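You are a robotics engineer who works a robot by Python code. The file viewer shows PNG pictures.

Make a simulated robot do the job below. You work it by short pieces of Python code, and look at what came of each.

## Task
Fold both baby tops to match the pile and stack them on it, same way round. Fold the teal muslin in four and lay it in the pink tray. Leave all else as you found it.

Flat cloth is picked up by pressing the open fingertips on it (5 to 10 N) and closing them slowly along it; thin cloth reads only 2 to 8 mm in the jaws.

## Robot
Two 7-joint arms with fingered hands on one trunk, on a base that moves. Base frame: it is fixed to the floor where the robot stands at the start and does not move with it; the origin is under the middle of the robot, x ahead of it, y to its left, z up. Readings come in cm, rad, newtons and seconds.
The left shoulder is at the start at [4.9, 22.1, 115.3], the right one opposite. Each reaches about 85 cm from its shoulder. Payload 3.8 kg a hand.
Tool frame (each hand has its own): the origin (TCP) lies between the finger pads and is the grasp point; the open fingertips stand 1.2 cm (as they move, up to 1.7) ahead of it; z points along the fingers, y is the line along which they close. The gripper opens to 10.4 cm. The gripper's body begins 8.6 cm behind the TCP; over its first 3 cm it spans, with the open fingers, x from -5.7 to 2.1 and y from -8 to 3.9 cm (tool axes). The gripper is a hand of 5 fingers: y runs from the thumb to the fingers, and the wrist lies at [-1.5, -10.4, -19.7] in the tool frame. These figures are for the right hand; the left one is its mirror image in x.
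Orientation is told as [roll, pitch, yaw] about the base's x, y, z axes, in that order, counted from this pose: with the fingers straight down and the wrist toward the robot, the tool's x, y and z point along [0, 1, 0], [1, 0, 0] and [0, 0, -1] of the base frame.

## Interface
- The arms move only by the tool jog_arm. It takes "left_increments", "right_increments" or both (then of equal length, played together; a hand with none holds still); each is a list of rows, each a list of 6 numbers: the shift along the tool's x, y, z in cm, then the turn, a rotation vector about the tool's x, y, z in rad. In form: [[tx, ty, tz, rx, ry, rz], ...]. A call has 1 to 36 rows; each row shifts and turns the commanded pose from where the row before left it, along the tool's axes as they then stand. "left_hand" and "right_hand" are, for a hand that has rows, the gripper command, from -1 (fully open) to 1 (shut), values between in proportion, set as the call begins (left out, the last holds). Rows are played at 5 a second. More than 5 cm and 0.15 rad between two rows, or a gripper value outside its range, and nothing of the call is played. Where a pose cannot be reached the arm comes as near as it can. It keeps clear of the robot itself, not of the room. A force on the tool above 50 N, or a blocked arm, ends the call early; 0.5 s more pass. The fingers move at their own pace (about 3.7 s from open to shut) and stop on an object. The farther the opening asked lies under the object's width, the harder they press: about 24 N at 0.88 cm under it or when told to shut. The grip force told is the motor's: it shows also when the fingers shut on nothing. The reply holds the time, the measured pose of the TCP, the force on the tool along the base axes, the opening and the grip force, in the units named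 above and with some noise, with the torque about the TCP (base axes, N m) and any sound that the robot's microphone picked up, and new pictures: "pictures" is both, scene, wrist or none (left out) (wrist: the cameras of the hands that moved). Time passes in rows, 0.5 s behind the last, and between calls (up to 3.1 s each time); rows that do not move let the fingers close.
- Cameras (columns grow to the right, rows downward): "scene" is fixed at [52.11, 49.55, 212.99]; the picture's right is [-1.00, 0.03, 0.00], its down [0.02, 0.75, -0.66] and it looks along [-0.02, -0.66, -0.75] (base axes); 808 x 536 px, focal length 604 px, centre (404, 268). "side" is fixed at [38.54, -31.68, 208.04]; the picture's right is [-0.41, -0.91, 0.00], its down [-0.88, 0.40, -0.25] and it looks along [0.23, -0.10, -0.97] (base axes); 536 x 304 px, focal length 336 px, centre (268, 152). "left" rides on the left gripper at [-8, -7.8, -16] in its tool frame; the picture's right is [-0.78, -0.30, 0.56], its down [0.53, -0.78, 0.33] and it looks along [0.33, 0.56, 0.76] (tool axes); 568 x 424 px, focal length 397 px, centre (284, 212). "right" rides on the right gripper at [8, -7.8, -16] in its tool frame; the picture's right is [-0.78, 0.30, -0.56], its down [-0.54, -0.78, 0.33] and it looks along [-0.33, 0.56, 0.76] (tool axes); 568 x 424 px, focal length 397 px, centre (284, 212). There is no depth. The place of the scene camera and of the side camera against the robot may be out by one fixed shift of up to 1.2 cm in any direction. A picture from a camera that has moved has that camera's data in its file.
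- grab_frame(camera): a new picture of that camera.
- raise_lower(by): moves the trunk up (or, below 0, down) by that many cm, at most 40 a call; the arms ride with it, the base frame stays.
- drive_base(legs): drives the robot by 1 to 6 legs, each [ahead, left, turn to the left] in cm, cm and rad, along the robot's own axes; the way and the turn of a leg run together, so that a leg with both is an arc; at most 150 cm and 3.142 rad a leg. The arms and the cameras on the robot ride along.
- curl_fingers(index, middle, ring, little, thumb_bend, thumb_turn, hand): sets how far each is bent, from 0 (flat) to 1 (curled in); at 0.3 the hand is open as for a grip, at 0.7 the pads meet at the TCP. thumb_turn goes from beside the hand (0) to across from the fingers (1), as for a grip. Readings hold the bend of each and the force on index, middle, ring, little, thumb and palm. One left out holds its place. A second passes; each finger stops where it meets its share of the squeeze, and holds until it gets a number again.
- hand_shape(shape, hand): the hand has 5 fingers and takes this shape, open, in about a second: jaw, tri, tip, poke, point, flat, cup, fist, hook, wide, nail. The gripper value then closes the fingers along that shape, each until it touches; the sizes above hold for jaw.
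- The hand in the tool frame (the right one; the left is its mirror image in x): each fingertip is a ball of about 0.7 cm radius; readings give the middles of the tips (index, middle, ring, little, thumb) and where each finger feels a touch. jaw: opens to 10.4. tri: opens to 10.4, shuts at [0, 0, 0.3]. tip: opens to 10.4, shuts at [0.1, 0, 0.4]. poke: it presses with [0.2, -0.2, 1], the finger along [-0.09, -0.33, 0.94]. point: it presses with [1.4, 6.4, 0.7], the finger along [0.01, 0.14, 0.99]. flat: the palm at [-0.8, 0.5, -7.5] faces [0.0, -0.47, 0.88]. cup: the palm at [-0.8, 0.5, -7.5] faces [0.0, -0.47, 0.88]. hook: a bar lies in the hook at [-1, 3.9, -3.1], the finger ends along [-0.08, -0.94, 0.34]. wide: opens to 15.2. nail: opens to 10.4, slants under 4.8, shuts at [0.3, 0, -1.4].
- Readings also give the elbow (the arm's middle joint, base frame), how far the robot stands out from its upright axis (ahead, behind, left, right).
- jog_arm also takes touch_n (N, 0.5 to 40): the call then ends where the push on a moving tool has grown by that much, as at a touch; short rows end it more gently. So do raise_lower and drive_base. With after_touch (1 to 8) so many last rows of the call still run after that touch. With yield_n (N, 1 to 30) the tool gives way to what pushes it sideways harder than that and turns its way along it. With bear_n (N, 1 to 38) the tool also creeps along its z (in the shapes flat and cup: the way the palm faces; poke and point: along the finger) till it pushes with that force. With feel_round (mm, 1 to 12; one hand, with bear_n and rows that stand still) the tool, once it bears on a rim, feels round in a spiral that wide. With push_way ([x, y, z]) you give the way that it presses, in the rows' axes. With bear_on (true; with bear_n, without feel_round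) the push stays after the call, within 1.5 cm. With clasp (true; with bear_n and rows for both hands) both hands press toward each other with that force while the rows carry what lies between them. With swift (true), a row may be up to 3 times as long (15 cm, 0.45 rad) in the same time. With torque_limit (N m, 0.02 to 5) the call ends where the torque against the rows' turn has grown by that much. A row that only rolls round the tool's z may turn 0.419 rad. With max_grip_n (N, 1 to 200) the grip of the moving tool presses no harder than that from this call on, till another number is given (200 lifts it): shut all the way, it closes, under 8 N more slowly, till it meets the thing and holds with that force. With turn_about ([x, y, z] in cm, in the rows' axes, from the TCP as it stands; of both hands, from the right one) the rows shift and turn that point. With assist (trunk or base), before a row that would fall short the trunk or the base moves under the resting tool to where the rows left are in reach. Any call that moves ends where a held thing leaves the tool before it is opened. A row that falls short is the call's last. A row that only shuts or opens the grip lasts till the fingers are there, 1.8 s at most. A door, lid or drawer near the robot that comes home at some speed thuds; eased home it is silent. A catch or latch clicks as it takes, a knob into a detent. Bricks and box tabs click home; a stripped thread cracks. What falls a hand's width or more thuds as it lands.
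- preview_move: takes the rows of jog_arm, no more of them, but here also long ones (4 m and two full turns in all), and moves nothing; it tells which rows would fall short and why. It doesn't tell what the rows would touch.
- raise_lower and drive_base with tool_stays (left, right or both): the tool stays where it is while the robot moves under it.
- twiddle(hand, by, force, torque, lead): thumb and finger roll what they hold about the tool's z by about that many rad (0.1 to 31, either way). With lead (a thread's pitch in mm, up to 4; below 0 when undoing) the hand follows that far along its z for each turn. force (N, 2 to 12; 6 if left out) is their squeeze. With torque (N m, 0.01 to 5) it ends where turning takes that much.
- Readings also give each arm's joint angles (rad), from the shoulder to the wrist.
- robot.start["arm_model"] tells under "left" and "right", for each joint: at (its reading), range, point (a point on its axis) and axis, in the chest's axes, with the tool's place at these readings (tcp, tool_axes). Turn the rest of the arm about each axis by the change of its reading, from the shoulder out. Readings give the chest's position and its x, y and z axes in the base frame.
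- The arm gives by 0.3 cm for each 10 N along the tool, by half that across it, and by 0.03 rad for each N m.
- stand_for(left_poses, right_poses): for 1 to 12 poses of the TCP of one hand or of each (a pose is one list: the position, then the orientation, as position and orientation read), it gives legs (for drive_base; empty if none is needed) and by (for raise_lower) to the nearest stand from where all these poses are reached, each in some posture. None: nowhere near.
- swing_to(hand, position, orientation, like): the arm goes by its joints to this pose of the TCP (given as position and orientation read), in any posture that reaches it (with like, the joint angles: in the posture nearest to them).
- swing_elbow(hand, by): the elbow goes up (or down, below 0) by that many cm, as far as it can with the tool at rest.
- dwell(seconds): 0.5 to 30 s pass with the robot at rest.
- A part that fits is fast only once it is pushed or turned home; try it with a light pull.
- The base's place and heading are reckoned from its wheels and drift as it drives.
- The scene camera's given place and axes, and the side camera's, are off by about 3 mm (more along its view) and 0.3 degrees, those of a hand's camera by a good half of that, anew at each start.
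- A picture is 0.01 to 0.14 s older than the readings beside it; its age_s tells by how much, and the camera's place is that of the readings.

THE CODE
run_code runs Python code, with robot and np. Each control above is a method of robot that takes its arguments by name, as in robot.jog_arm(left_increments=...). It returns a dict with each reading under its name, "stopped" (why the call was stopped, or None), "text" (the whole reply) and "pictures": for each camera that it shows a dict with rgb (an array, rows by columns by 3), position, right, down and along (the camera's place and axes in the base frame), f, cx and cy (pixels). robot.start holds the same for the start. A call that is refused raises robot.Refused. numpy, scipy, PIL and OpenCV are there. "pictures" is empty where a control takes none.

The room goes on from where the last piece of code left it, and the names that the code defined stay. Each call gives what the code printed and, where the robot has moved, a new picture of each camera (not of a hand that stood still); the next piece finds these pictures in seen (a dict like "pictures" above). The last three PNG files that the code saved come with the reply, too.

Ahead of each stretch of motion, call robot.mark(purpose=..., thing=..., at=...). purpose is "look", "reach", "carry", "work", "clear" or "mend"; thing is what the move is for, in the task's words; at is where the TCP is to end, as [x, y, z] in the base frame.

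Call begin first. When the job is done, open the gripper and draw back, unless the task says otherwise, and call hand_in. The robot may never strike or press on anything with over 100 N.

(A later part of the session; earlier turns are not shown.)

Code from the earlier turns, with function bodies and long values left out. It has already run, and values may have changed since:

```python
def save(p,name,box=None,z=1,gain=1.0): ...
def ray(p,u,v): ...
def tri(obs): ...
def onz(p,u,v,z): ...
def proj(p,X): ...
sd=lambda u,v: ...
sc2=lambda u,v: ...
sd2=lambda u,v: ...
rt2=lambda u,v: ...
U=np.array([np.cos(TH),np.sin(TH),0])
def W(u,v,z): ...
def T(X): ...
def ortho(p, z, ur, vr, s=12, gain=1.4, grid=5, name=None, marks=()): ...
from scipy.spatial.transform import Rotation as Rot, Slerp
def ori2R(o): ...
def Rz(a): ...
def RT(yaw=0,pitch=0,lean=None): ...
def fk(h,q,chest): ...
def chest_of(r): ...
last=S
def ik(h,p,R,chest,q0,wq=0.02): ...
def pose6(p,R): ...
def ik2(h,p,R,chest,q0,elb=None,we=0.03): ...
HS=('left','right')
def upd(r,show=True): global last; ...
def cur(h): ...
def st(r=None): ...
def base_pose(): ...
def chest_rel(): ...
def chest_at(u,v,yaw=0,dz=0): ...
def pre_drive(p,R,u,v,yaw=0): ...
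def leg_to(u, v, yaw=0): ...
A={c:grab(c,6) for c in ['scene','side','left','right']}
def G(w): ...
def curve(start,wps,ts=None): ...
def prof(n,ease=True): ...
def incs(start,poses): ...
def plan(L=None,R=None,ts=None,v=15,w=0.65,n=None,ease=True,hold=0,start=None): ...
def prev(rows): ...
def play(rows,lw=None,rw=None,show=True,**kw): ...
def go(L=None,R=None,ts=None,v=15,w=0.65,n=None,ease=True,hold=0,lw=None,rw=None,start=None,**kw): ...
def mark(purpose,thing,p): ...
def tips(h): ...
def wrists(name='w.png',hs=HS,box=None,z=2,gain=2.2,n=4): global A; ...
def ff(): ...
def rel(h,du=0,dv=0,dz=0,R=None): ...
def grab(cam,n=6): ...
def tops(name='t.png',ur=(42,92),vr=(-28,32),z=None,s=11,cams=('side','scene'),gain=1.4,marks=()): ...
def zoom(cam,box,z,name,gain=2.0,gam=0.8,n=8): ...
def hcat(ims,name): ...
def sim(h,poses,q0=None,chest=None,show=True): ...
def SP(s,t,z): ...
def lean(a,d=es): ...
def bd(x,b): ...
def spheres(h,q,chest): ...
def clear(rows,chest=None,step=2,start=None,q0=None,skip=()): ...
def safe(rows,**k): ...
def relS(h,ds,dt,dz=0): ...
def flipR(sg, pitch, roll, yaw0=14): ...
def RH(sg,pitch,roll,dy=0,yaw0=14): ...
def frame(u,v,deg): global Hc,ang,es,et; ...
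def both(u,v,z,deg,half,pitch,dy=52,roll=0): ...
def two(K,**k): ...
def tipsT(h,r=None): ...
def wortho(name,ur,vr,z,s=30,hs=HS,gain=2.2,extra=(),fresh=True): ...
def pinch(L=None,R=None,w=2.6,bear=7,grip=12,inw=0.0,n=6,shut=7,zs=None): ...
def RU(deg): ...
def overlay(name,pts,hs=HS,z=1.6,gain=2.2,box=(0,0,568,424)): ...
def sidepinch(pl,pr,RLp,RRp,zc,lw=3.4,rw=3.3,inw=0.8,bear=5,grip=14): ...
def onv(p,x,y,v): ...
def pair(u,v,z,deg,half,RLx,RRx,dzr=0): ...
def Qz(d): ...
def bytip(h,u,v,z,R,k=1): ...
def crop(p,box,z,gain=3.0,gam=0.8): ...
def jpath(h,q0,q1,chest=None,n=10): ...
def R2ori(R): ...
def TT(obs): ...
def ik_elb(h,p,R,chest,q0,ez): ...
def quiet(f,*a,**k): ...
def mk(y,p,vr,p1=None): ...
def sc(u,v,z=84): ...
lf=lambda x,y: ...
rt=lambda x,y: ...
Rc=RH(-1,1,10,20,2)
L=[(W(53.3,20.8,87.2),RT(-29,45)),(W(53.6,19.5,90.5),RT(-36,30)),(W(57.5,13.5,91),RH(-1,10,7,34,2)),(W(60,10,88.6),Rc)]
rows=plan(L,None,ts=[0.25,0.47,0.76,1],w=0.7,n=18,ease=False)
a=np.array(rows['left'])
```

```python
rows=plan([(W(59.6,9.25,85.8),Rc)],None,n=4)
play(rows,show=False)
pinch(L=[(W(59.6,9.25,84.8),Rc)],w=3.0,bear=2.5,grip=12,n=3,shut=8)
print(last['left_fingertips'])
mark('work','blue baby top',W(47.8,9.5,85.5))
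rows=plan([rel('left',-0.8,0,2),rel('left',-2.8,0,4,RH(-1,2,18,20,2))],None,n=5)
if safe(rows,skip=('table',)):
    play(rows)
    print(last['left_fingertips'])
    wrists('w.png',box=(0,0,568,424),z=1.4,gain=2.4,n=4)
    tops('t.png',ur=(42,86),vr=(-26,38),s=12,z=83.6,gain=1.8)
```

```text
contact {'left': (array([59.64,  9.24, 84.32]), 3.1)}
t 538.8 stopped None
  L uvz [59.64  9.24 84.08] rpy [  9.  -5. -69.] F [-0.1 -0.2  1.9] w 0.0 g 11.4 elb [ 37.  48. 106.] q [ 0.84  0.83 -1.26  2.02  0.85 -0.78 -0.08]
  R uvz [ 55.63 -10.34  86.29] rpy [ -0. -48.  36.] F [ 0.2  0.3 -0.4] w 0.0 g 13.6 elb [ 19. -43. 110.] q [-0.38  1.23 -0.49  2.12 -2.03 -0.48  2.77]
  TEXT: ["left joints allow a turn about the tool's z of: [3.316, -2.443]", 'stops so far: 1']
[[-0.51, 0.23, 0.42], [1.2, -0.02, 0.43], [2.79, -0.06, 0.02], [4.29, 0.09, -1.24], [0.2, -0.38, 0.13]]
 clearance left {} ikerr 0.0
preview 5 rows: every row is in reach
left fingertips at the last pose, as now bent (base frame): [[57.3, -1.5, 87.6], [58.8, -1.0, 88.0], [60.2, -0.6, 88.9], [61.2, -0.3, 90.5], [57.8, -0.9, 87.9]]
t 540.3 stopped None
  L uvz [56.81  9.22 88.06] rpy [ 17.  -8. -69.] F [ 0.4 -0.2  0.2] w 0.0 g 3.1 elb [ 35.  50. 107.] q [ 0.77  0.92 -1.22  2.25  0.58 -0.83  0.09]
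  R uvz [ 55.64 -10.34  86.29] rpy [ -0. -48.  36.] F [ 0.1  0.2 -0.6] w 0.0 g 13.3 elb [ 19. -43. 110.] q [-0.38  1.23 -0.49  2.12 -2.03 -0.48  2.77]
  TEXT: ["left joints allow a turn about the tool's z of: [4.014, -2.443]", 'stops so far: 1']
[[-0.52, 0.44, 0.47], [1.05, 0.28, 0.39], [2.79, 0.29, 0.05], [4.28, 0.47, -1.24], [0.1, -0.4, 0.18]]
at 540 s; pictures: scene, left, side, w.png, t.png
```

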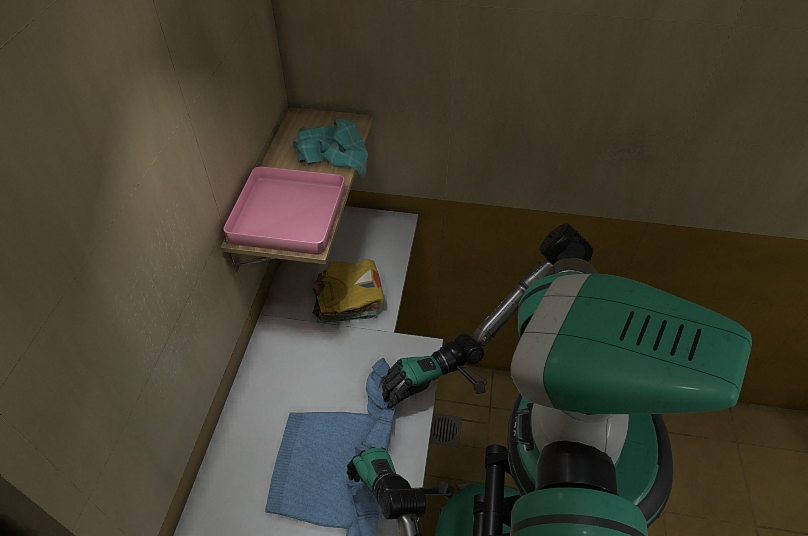

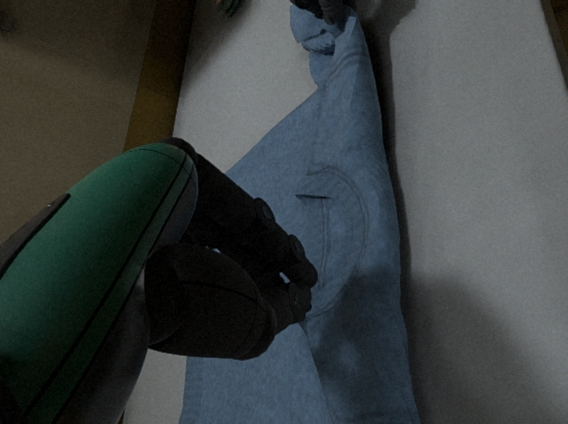

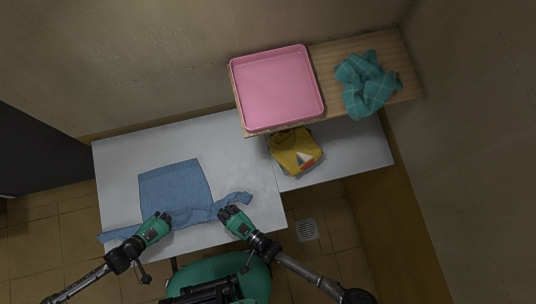

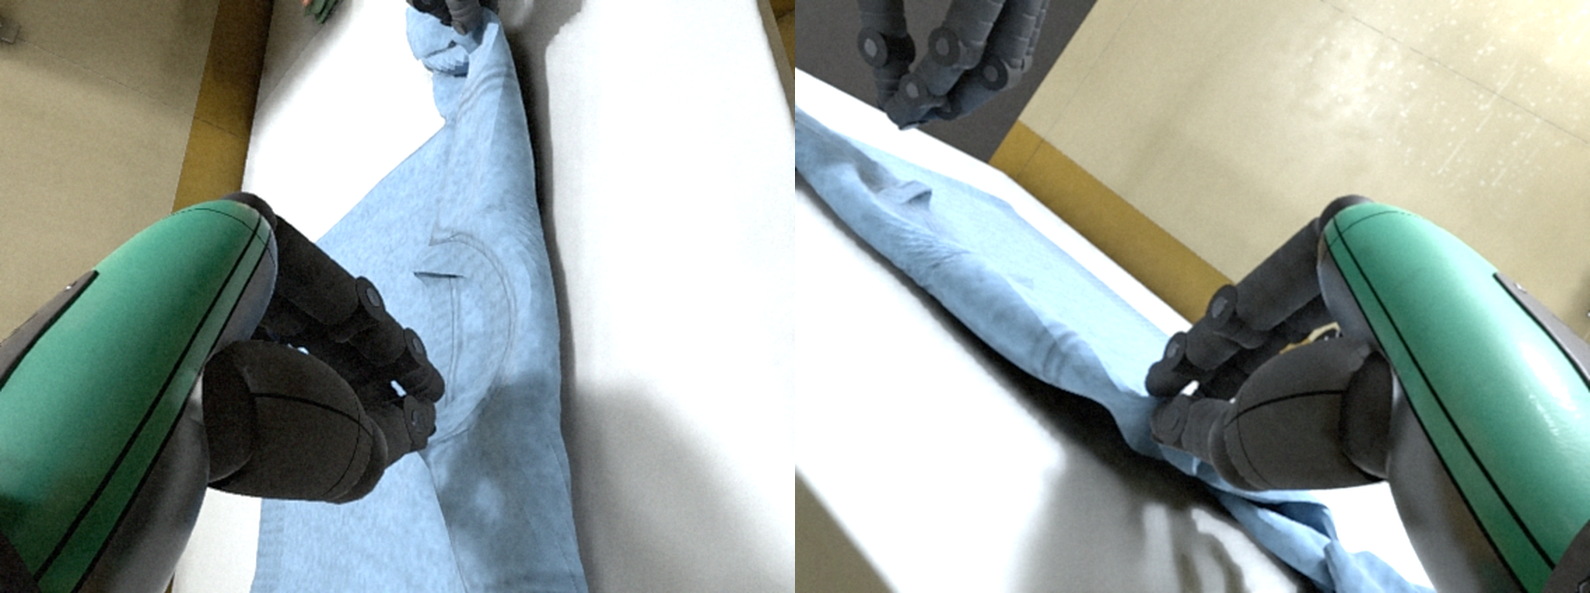

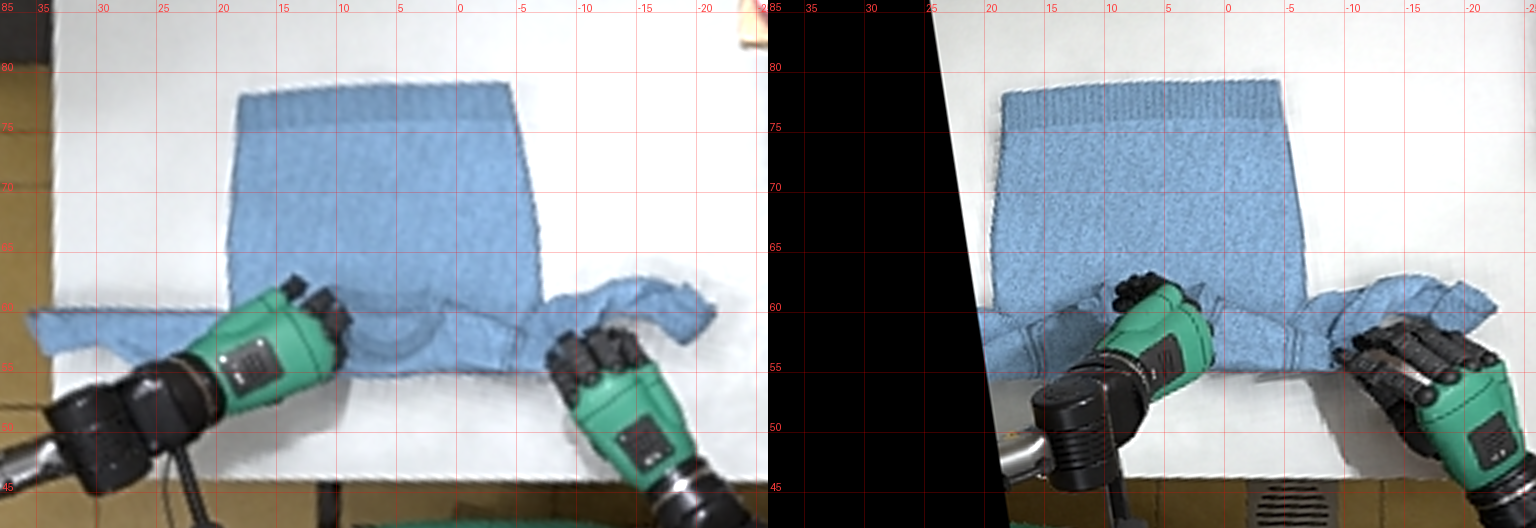

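```python
def hand_sph(h,p,R,w=3.0):
    m=1 if h=='right' else -1;t=lambda x,y,z:p+R@np.array([m*x,y,z]);a=w/2+0.7
    return [('wrist',t(-1.5,-10.4,-19.7),5.5),('flange',t(-1.5,-6.3,-14.3),4.4),('palm',t(-1.6,-2.0,-10),4.2),('kn',t(-4.0,2.3,-7.5),1.6),('kn',t(0.8,2.6,-8),1.6),
      ('pip',t(0.8,2.9+0.3*a,-4),1.2),('pip',t(-3.0,2.9+0.3*a,-4),1.2),('tip',t(0.6,a,0.4),0.8),('tip',t(-4.2,a,-1.3),0.8),('th',t(0,-a,0.3),0.9),('th',t(0,-3.8-0.2*a,-6),2.0),('cam',t(8.3,-8.3,-16.8),2.6),('cam',t(4,-8,-17),1.5)]
def poses_of(rows,h,n,start=None):
    p,R=start[h] if start and h in start else cur(h);out=[]
    for i in range(n):
        if h in rows:
            x=rows[h][i];p=p+R@np.array(x[:3]);R=R@Rot.from_rotvec(x[3:]).as_matrix()
        out.append((p,R))
    return out
def pairclear(rows,wl=3,wr=3,start=None):
    n=len(next(iter(rows.values())));best=(99,)
    for i,(a,b) in enumerate(zip(poses_of(rows,'left',n,start),poses_of(rows,'right',n,start))):
        for n1,c1,r1 in hand_sph('left',*a,wl):
            for n2,c2,r2 in hand_sph('right',*b,wr):
                d=np.linalg.norm(c1-c2)-r1-r2
                if d<best[0]: best=(round(float(d),1),n1,n2,i)
    print(' hand-hand',best);return best[0]
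Rd=RH(-1,0,12,4,2);Rp=RT(72,18)
L=[(W(57.5,8,88.6),RH(-1,1,16,15,2)),(W(59.5,6.3,88.3),RH(-1,0.5,13,9,2)),(W(60.6,5.2,87.4),Rd),(W(60.9,5.0,86.2),Rd)]
R=[(W(55.2,-10.6,87.2),RT(37,45)),(W(56,-10.5,90.6),RT(43,33)),(W(66,-3,91),RT(60,22)),(W(74.5,5.5,86.4),Rp)]
rows=plan(L,R,ts=[0.22,0.42,0.72,1],w=0.7,v=18)
print(len(rows['left']));pairclear(rows,7,3);ok=safe(rows,skip=('table',))
rows2=plan([(W(46.5,4.6,84.3),Rd)],None,n=12,start={'left':(W(60.9,5.0,84.3),Rd)})
pairclear(rows2,7,3,start={'left':(W(60.9,5.0,84.3),Rd),'right':(W(74.5,5.5,84.6),Rp)})
sim('left',[(W(60.9,5.0,84.3),Rd),(W(46.5,4.6,84.3),Rd)])
```

```text
18
 hand-hand (2.0, 'tip', 'tip', 11)
 clearance left {} ikerr 0.0
 clearance right {} ikerr 0.0
preview 18 rows: every row is in reach
left fingertips at the last pose, as now bent (base frame): [[60.3, -6.4, 85.7], [62.0, -6.4, 86.1], [63.5, -6.6, 86.8], [64.7, -6.8, 88.3], [61.0, -5.7, 86.0]]
right fingertips at the last pose, as now bent (base frame): [[73.8, -7.2, 86.2], [75.5, -8.0, 86.3], [76.7, -9.3, 86.6], [77.9, -10.2, 87.8], [74.0, -8.5, 86.0]]
 hand-hand (5.0, 'kn', 'cam', 1)
[61.  5. 84.] q [ 0.81  0.62 -1.16  1.86  1.01 -0.94 -0.49] err 0.0 elb [ 40.  43. 104.] wr [ 57.  15. 104.]
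[46.  5. 84.] q [ 0.53  0.75 -1.19  2.3   0.61 -1.03 -0.19] err 0.0 elb [ 33.  46. 101.] wr [ 43.  15. 104.]
at 540 s; pictures: scene, side
```

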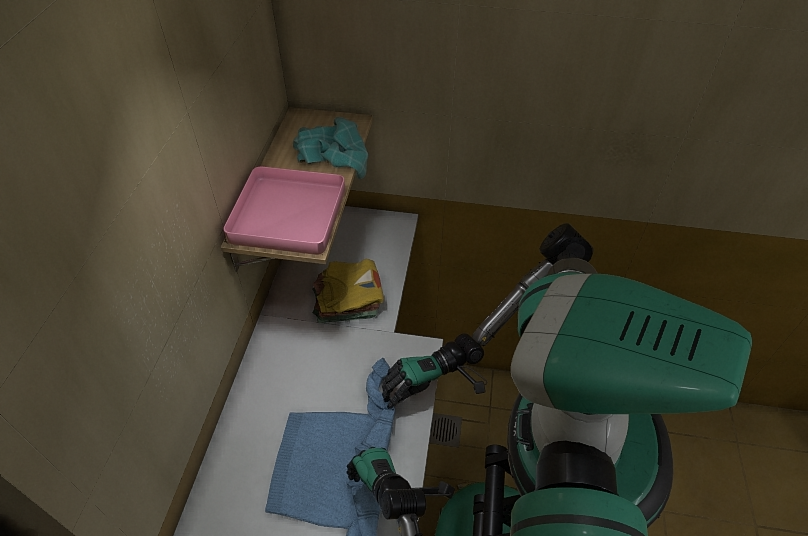

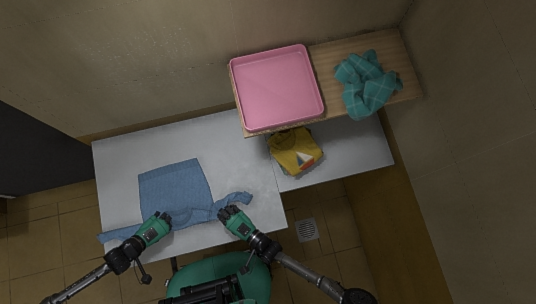

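```python
R=[(W(55.2,-10.6,87.2),RT(37,45)),(W(56,-11,90.6),RT(43,33)),(W(68,-5,91),RT(60,22)),(W(74.5,6,86.4),Rp)]
rows=plan(L,R,ts=[0.22,0.42,0.72,1],w=0.7,v=19)
mark('reach','blue baby top',W(60.9,5,84.3))
if pairclear(rows,7,3)>2 and safe(rows,skip=('table',)):
    play(rows,lw=7,rw=3,show=False)
    play(plan(None,[(W(74.5,6,85.0),Rp)],n=4,hold=3),bear_n=6,bear_on=True)
    A['left']=grab('left',8)
    ortho(A['left'],84,(50,68),(-6,18),46,2.8,grid=2,marks=[t[:2] for t in tipsT('left')]).save('o.png')
    print(tipsT('left'))
```

```text
hand-hand (4.4, 'tip', 'tip', 12)
 clearance left {} ikerr 0.0
 clearance right {} ikerr 0.0
preview 19 rows: right hand would fall short: row 11, 12, 13, 14, 15, 16, 18 (row 11: joint 7 at its end (1 is at the shoulder); short by 1.1 cm and 0.017 rad; another posture of the arm reaches the last pose; with assist the robot looks for a place from which the rows are in reach)
left fingertips at the last pose, as now bent (base frame): [[60.3, -6.4, 85.7], [62.0, -6.4, 86.1], [63.6, -6.6, 86.8], [64.7, -6.9, 88.3], [61.0, -5.7, 86.0]]
right fingertips at the last pose, as now bent (base frame): [[73.8, -6.7, 86.2], [75.6, -7.5, 86.3], [76.8, -8.9, 86.6], [78.0, -9.7, 87.8], [74.0, -8.0, 86.0]]
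at 540 s; pictures: scene, side
```

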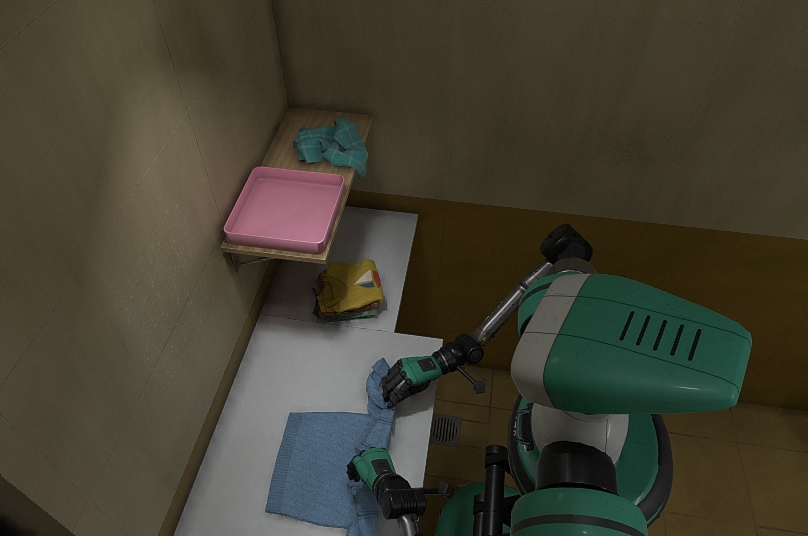

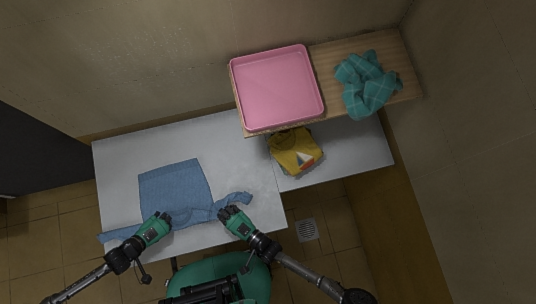

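```python
R=[(W(55.2,-10.6,87.2),RT(36,45)),(W(57.5,-11,91),RT(29,29)),(W(64.5,-9.5,92),RT(29,12)),(W(71.5,-2,90),RT(52,12)),(W(74.5,6,86.4),Rp)]
L=[(W(57.3,8.4,88.6),RH(-1,1.5,17,17,2)),(W(58.3,7.4,88.6),RH(-1,1,15,13,2)),(W(59.5,6.3,88.3),RH(-1,0.5,13,9,2)),(W(60.6,5.2,87.4),Rd),(W(60.9,5.0,86.2),Rd)]
rows=plan(L,R,ts=[0.2,0.38,0.56,0.78,1],w=0.7,v=19)
if pairclear(rows,7,3)>2 and safe(rows,skip=('table',)):
    play(rows,lw=7,rw=3,show=False)
    play(plan(None,[(W(74.5,6,85.0),Rp)],n=4,hold=3),bear_n=6,bear_on=True)
    A['left']=grab('left',8)
    ortho(A['left'],84,(50,68),(-6,18),46,2.8,grid=2,marks=[t[:2] for t in tipsT('left')]).save('o.png')
    print(tipsT('left'))
```

```text
hand-hand (4.7, 'kn', 'cam', 16)
 clearance left {} ikerr 0.0
 clearance right {} ikerr 0.0
preview 17 rows: every row is in reach
left fingertips at the last pose, as now bent (base frame): [[60.3, -6.4, 85.7], [62.0, -6.3, 86.1], [63.5, -6.6, 86.8], [64.7, -6.8, 88.3], [61.0, -5.7, 86.0]]
right fingertips at the last pose, as now bent (base frame): [[73.8, -6.7, 86.2], [75.6, -7.5, 86.2], [76.8, -8.8, 86.5], [78.0, -9.7, 87.8], [74.0, -8.0, 86.0]]
t 546.3 stopped None
  L uvz [60.92  5.05 86.18] rpy [ 12.  -1. -84.] F [0.2 0.2 0.4] w 7.1 g 0.1 elb [ 42.  44. 107.] q [ 0.98  0.67 -1.3   1.9   1.07 -0.89 -0.39]
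  R uvz [74.63  6.39 84.4 ] rpy [ -0. -18.  72.] F [ 0.2 -0.3  5.3] w 2.94 g 0.1 elb [ 42. -25. 104.] q [ 0.87  0.42 -0.95  1.22  1.6  -0.83 -0.99]
  TEXT: ["right joints allow a turn about the tool's z of: [1.396, -0.873]", 'stops so far: 1']
[array([60.8 ,  0.85, 85.71]), array([62.46,  0.95, 86.07]), array([64.1 ,  1.07, 86.79]), array([65.07,  1.39, 88.29]), array([60.57,  9.27, 85.77])]
at 546 s; pictures: scene, right, left, side, o.png
```

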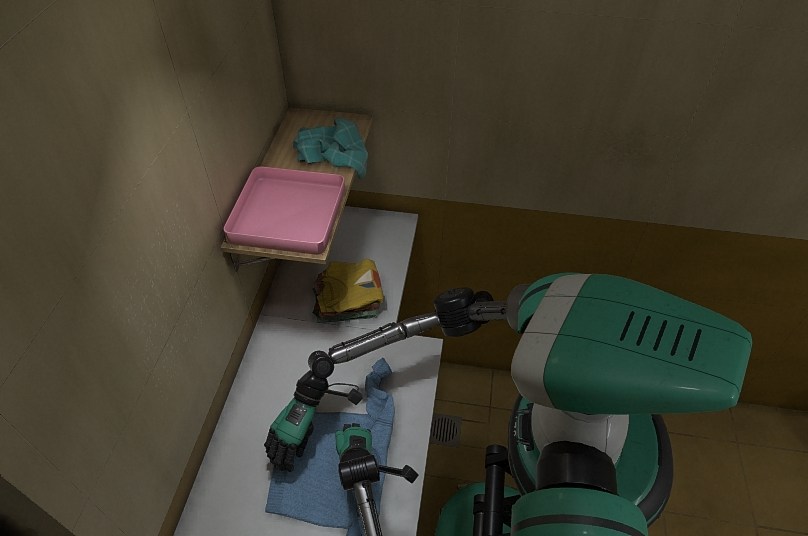

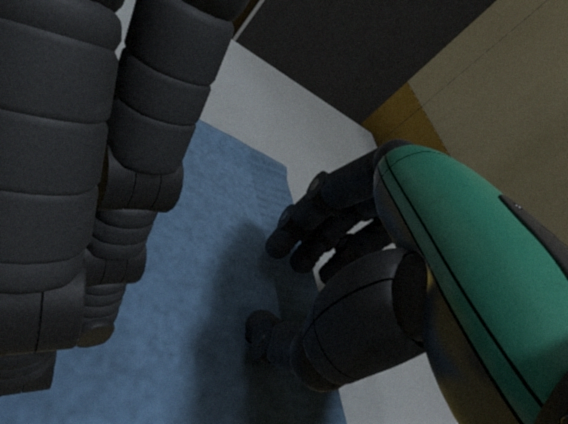

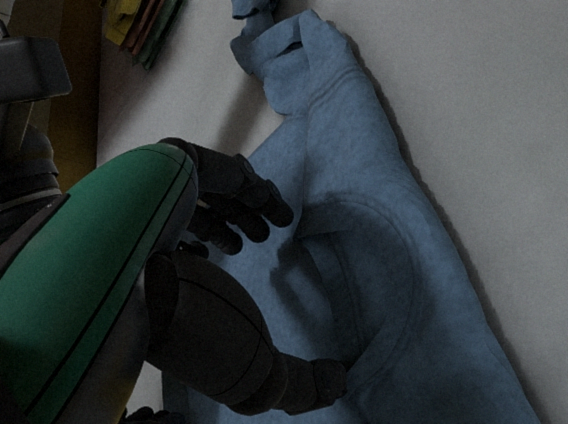

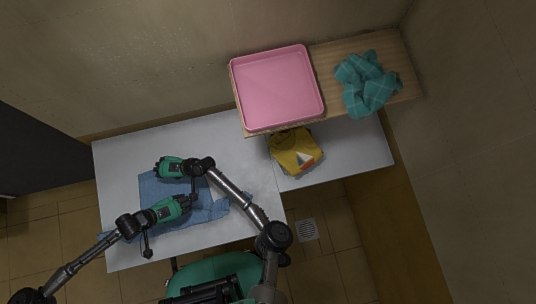

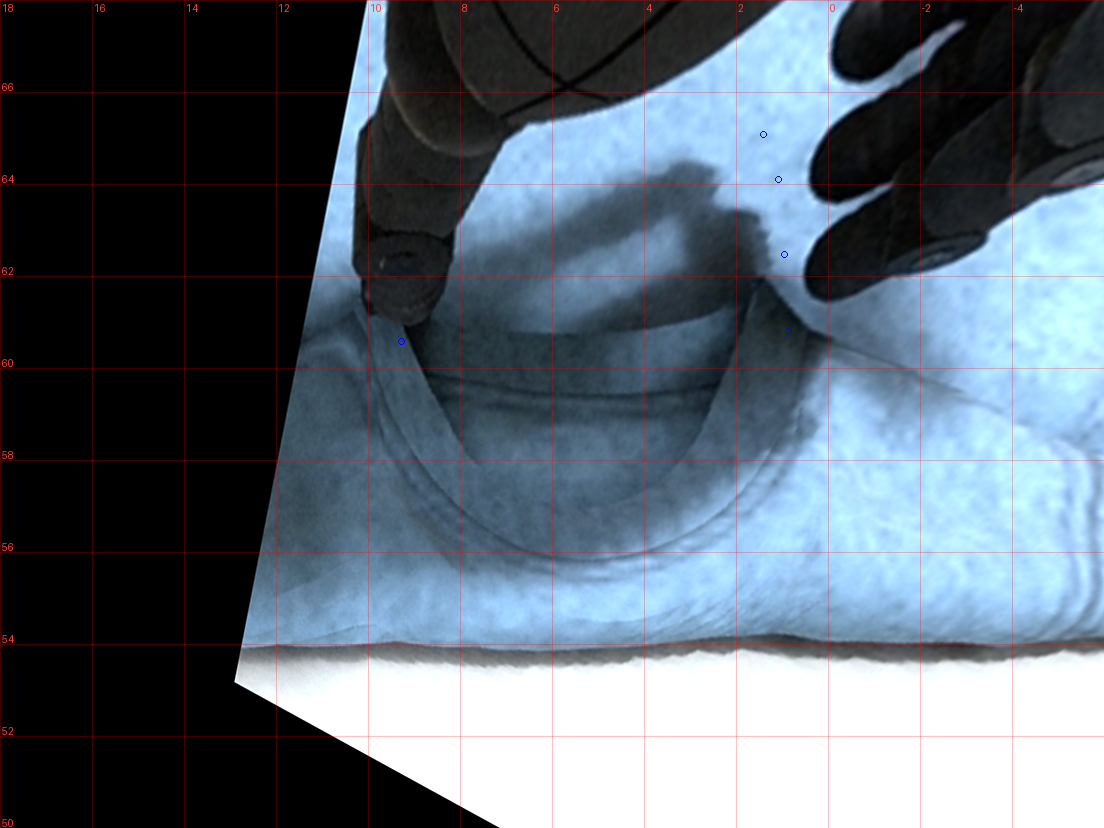

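```python
mark('work','blue baby top',W(46.6,4.8,84.4))
play(plan([(W(60.6,5.05,84.9),Rd)],None,n=3,hold=2),bear_n=2,show=False)
print(T(cur('left')[0]),last['left_wrist_force'])
rows=plan([rel('left',-14,-0.2,-0.1)],None,n=16)
play(rows,bear_n=2)
wrists('w.png',box=(0,0,568,424),z=1.4,gain=2.4,n=4)
tops('t.png',ur=(42,86),vr=(-26,38),s=12,z=83.6,gain=1.8)
```

```text
[60.66  5.05 84.66] [0.3, -0.1, 0.6]
t 551.3 stopped None
  L uvz [46.88  4.77 84.05] rpy [ 12.  -1. -84.] F [ 3.  -0.6  6.1] w 7.01 g 0.1 elb [ 36.  47. 104.] q [ 0.73  0.8  -1.37  2.29  0.62 -0.93 -0.07]
  R uvz [74.53  6.31 84.55] rpy [  0. -18.  72.] F [-2.1  0.6  5.8] w 2.88 g 0.1 elb [ 43. -26. 104.] q [ 0.87  0.43 -0.95  1.22  1.6  -0.84 -0.98]
  TEXT: ["left joints allow a turn about the tool's z of: [3.84, -2.269]", 'stops so far: 1']
at 551 s; pictures: scene, left, side, w.png, t.png
```

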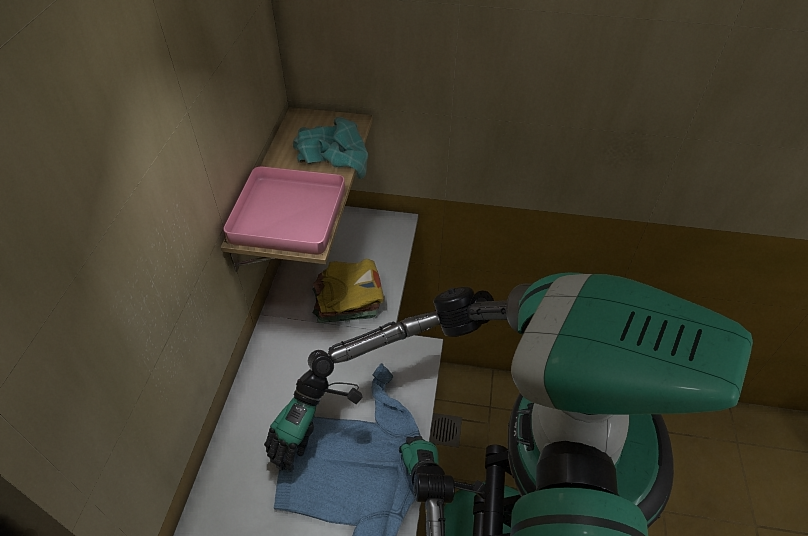

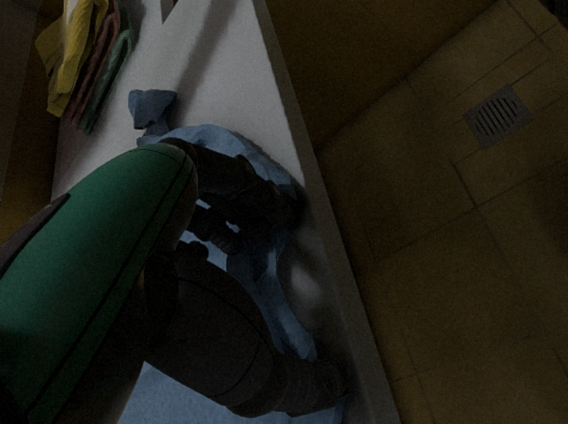

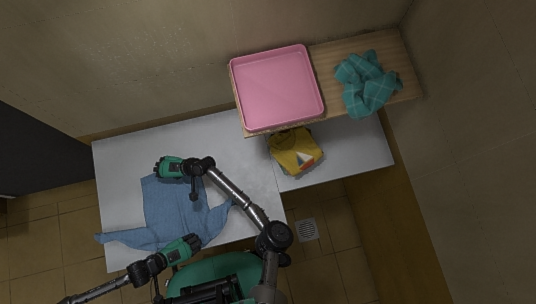

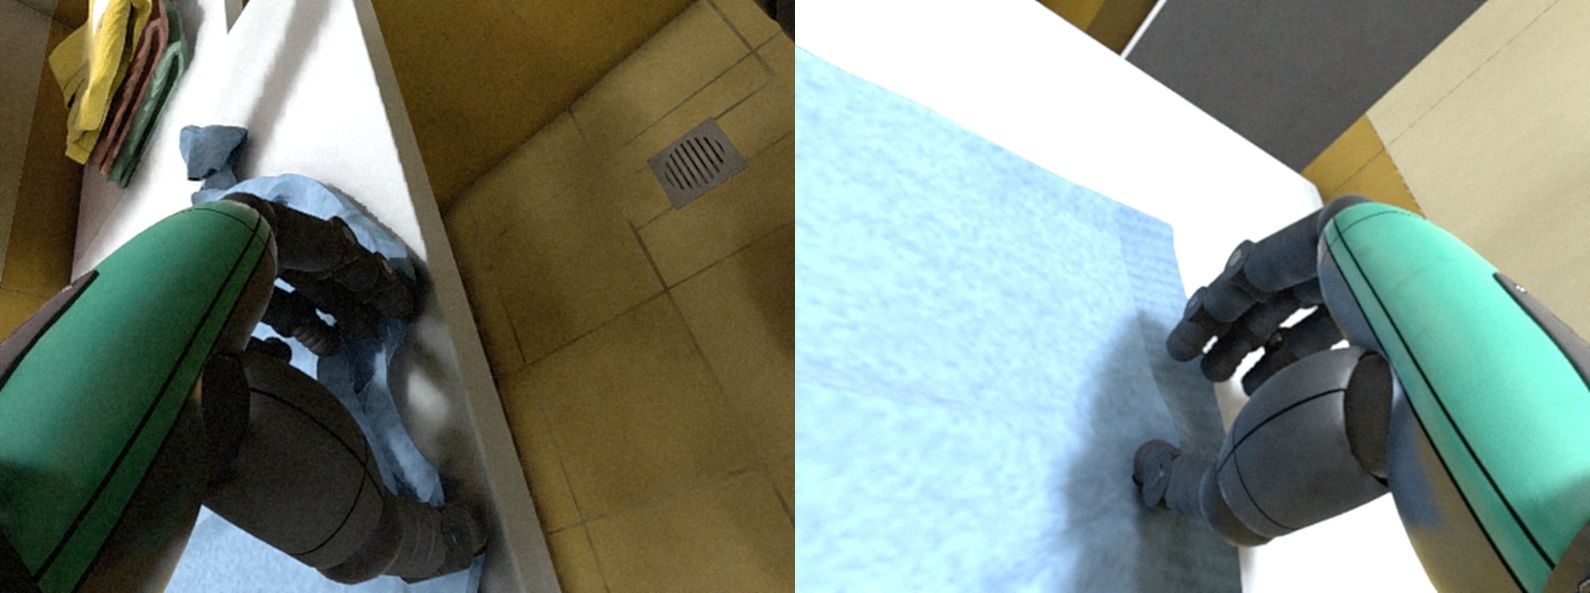

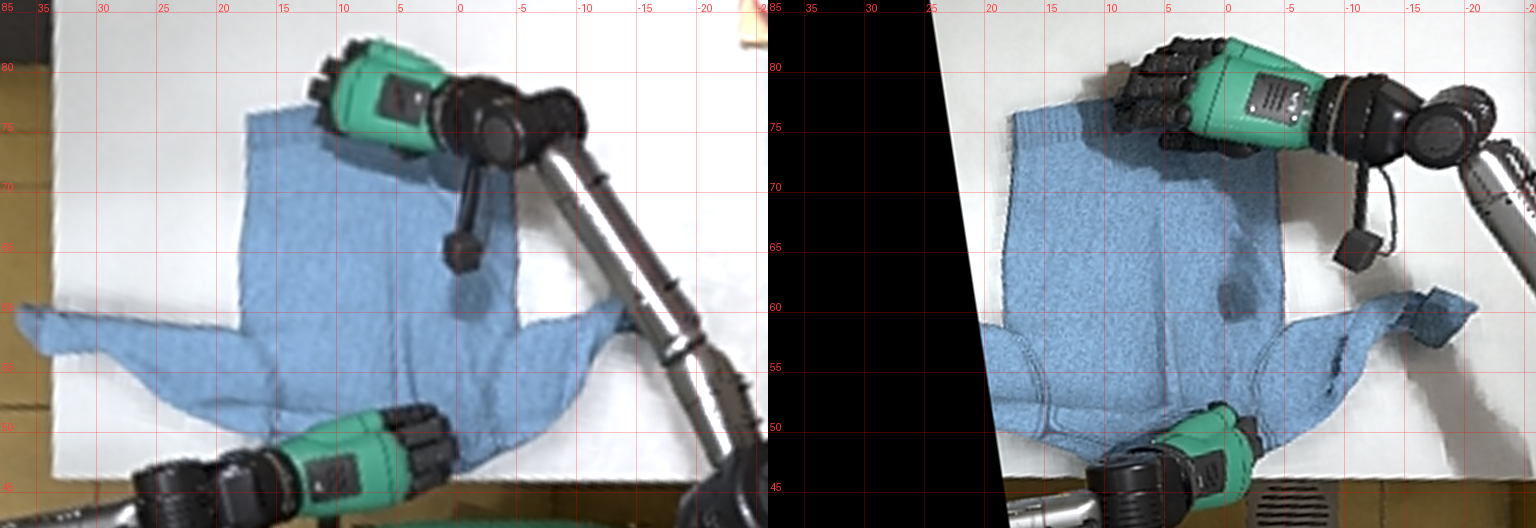

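```python
mark('clear','blue baby top',W(56,27,91))
L=[(W(46.6,4.9,87),Rd),(W(49.5,13,91),RH(-1,3,10,15,2)),(W(56,27,91),RH(-1,5,8,30,2))]
rows=plan(L,None,ts=[0.25,0.58,1],v=16)
if pairclear(rows,7,3)>2 and safe(rows,skip=('table',)):
    play(rows,lw=3)
    tops('t.png',ur=(42,84),vr=(-24,38),s=13,z=83.6,gain=1.8)
    A['left']=grab('left',8);crop(A['left'],(200,0,568,424),2.6,gain=2.6,gam=1).save('y.png')
    ortho(grab('scene',10),83.6,(43,66),(-22,22),34,2.0,grid=2).save('o.png')
```

```text
hand-hand (10.9, 'kn', 'cam', 4)
 clearance left {} ikerr 0.0
preview 15 rows: every row is in reach
left fingertips at the last pose, as now bent (base frame): [[61.0, 12.3, 90.9], [62.5, 12.9, 91.1], [64.0, 13.5, 91.7], [65.1, 14.3, 93.0], [58.5, 20.3, 89.8]]
t 554.8 stopped None
  L uvz [56.06 26.96 90.78] rpy [  7.  -8. -59.] F [ 0.  -0.1  0.3] w 2.91 g 0.1 elb [ 25.  58. 120.] q [ 0.73  1.55 -1.1   2.29  1.43 -0.46 -0.4 ]
  R uvz [74.67  6.31 84.46] rpy [ -0. -18.  72.] F [-0.2 -0.8  6.2] w 3.07 g 0.1 elb [ 43. -25. 104.] q [ 0.87  0.42 -0.95  1.21  1.6  -0.84 -0.99]
  TEXT: ["left joints allow a turn about the tool's z of: [3.316, 0.0]", 'stops so far: 1']
at 555 s; pictures: scene, left, side, t.png, y.png, o.png
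```

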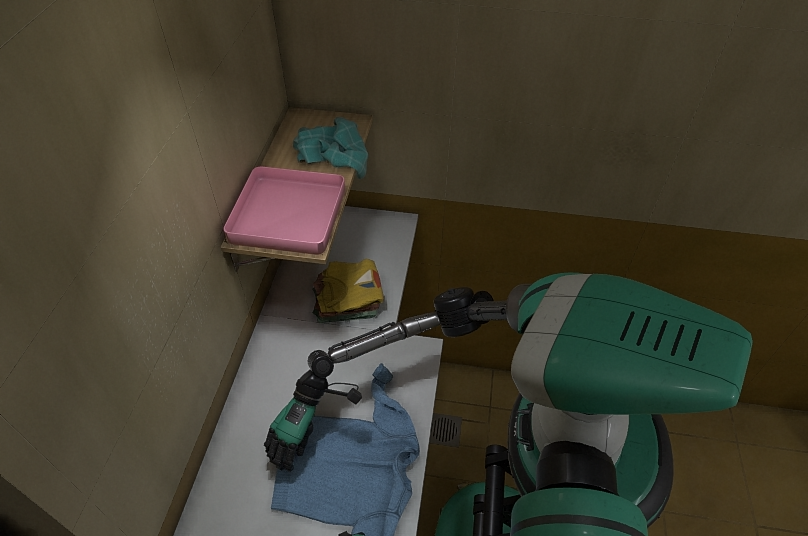

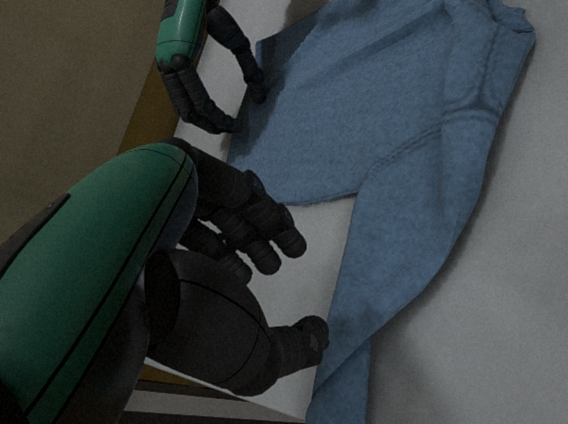

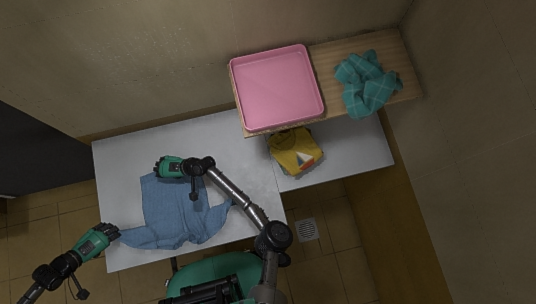

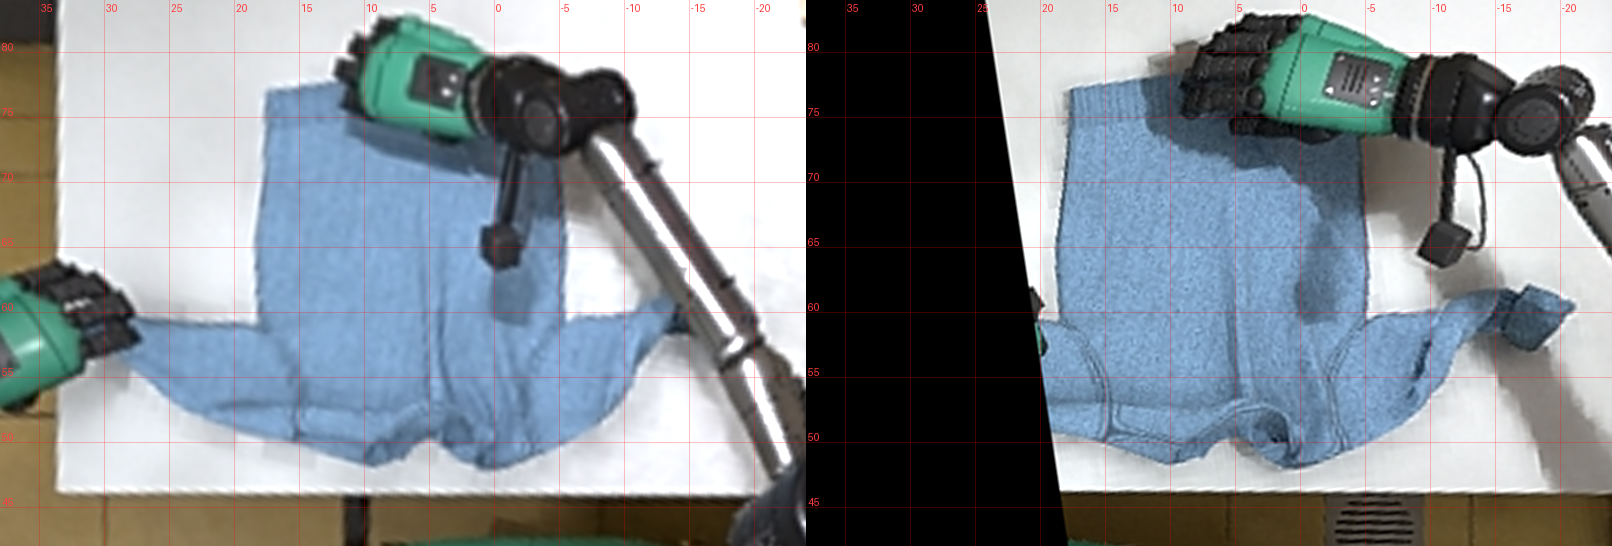

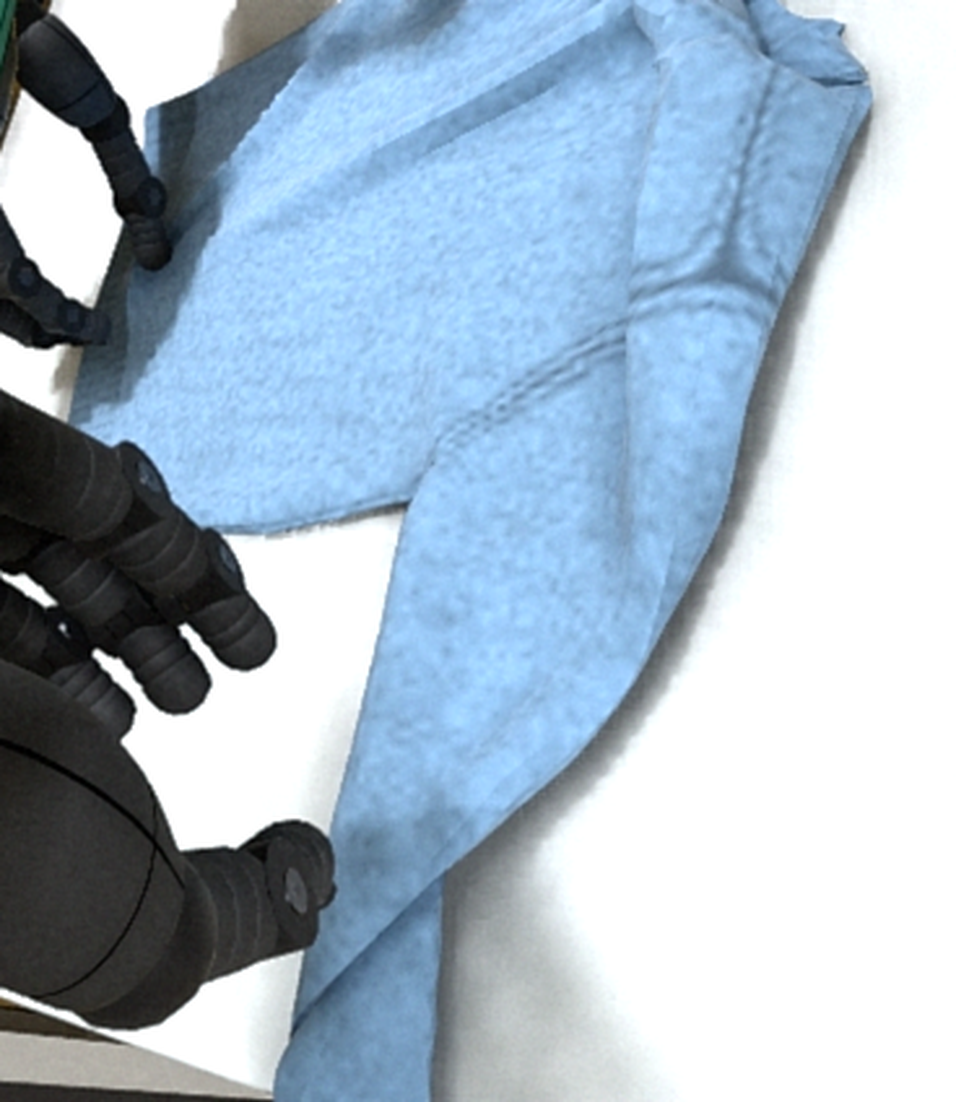

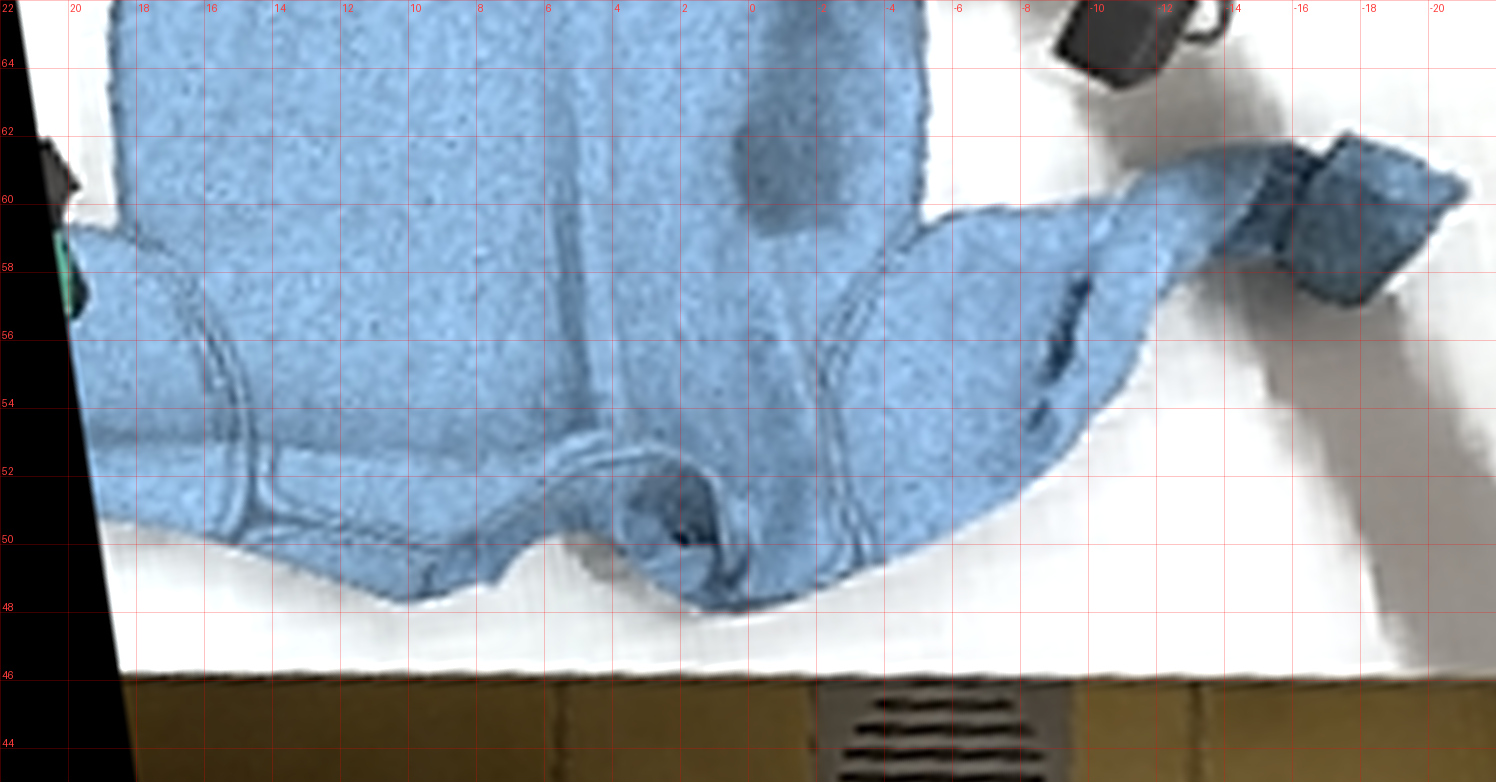

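```python
mark('work','blue baby top',cur('right')[0]+3.5*U)
play(plan(None,[rel('right',3.5,0,0)],n=6),bear_n=4,show=False)
RLs,RRs=RT(-22,3),RT(22,3)
L=[(W(56.3,25,90.5),RT(-50,6)),(W(57,21,89),RT(-34,4)),(W(57.3,17.6,86.4),RLs)]
R=[rel('right',-0.5,-0.5,3.5),(W(67,-2,91),RT(46,10)),(W(57.3,-5.8,86.4),RRs)]
rows=plan(L,R,ts=[0.22,0.6,1],w=0.7,v=16)
mark('reach','blue baby top',W(57.3,-5.8,84.2))
if pairclear(rows,3,3)>2 and safe(rows,skip=('table',)):
    play(rows)
    for h in HS: A[h]=grab(h,4)
    hcat([ortho(A['left'],83.6,(48,70),(2,28),28,2.6,grid=2,marks=[t[:2] for t in tipsT('left')]),ortho(A['right'],83.6,(48,70),(-16,10),28,2.0,grid=2,marks=[t[:2] for t in tipsT('right')])],'o.png')
    tops('t.png',ur=(42,86),vr=(-24,38),s=12,z=83.6,gain=1.8)
```

```text
hand-hand (9.7, 'cam', 'cam', 16)
 clearance left {} ikerr 0.0
 clearance right {} ikerr 0.0
preview 17 rows: every row is in reach
left fingertips at the last pose, as now bent (base frame): [[61.1, 5.2, 86.1], [62.0, 6.7, 86.1], [63.0, 8.1, 86.5], [63.9, 9.3, 87.7], [57.6, 8.2, 86.0]]
right fingertips at the last pose, as now bent (base frame): [[57.4, -15.1, 85.9], [57.7, -16.8, 85.9], [58.2, -18.4, 86.3], [58.6, -19.9, 87.5], [53.0, -16.7, 85.7]]
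t 560.4 stopped None
  L uvz [57.35 17.63 86.44] rpy [ -0.  -3. -22.] F [0.4 0.  0.2] w 2.91 g 0.1 elb [ 32.  52. 108.] q [ 0.67  1.05 -1.14  2.31  0.41 -1.07  0.93]
  R uvz [57.36 -5.91 86.11] rpy [-0. -3. 22.] F [ 0.1  0.  -0.5] w 2.91 g 0.1 elb [ 30. -39. 106.] q [ 0.46  1.03 -0.93  2.31  0.39 -1.07  0.82]
  TEXT: ["left joints allow a turn about the tool's z of: [4.014, -1.92]", "right joints allow a turn about the tool's z of: [1.222, -4.014]", 'stops so far: 1']
at 560 s; pictures: scene, right, left, side, o.png, t.png
```

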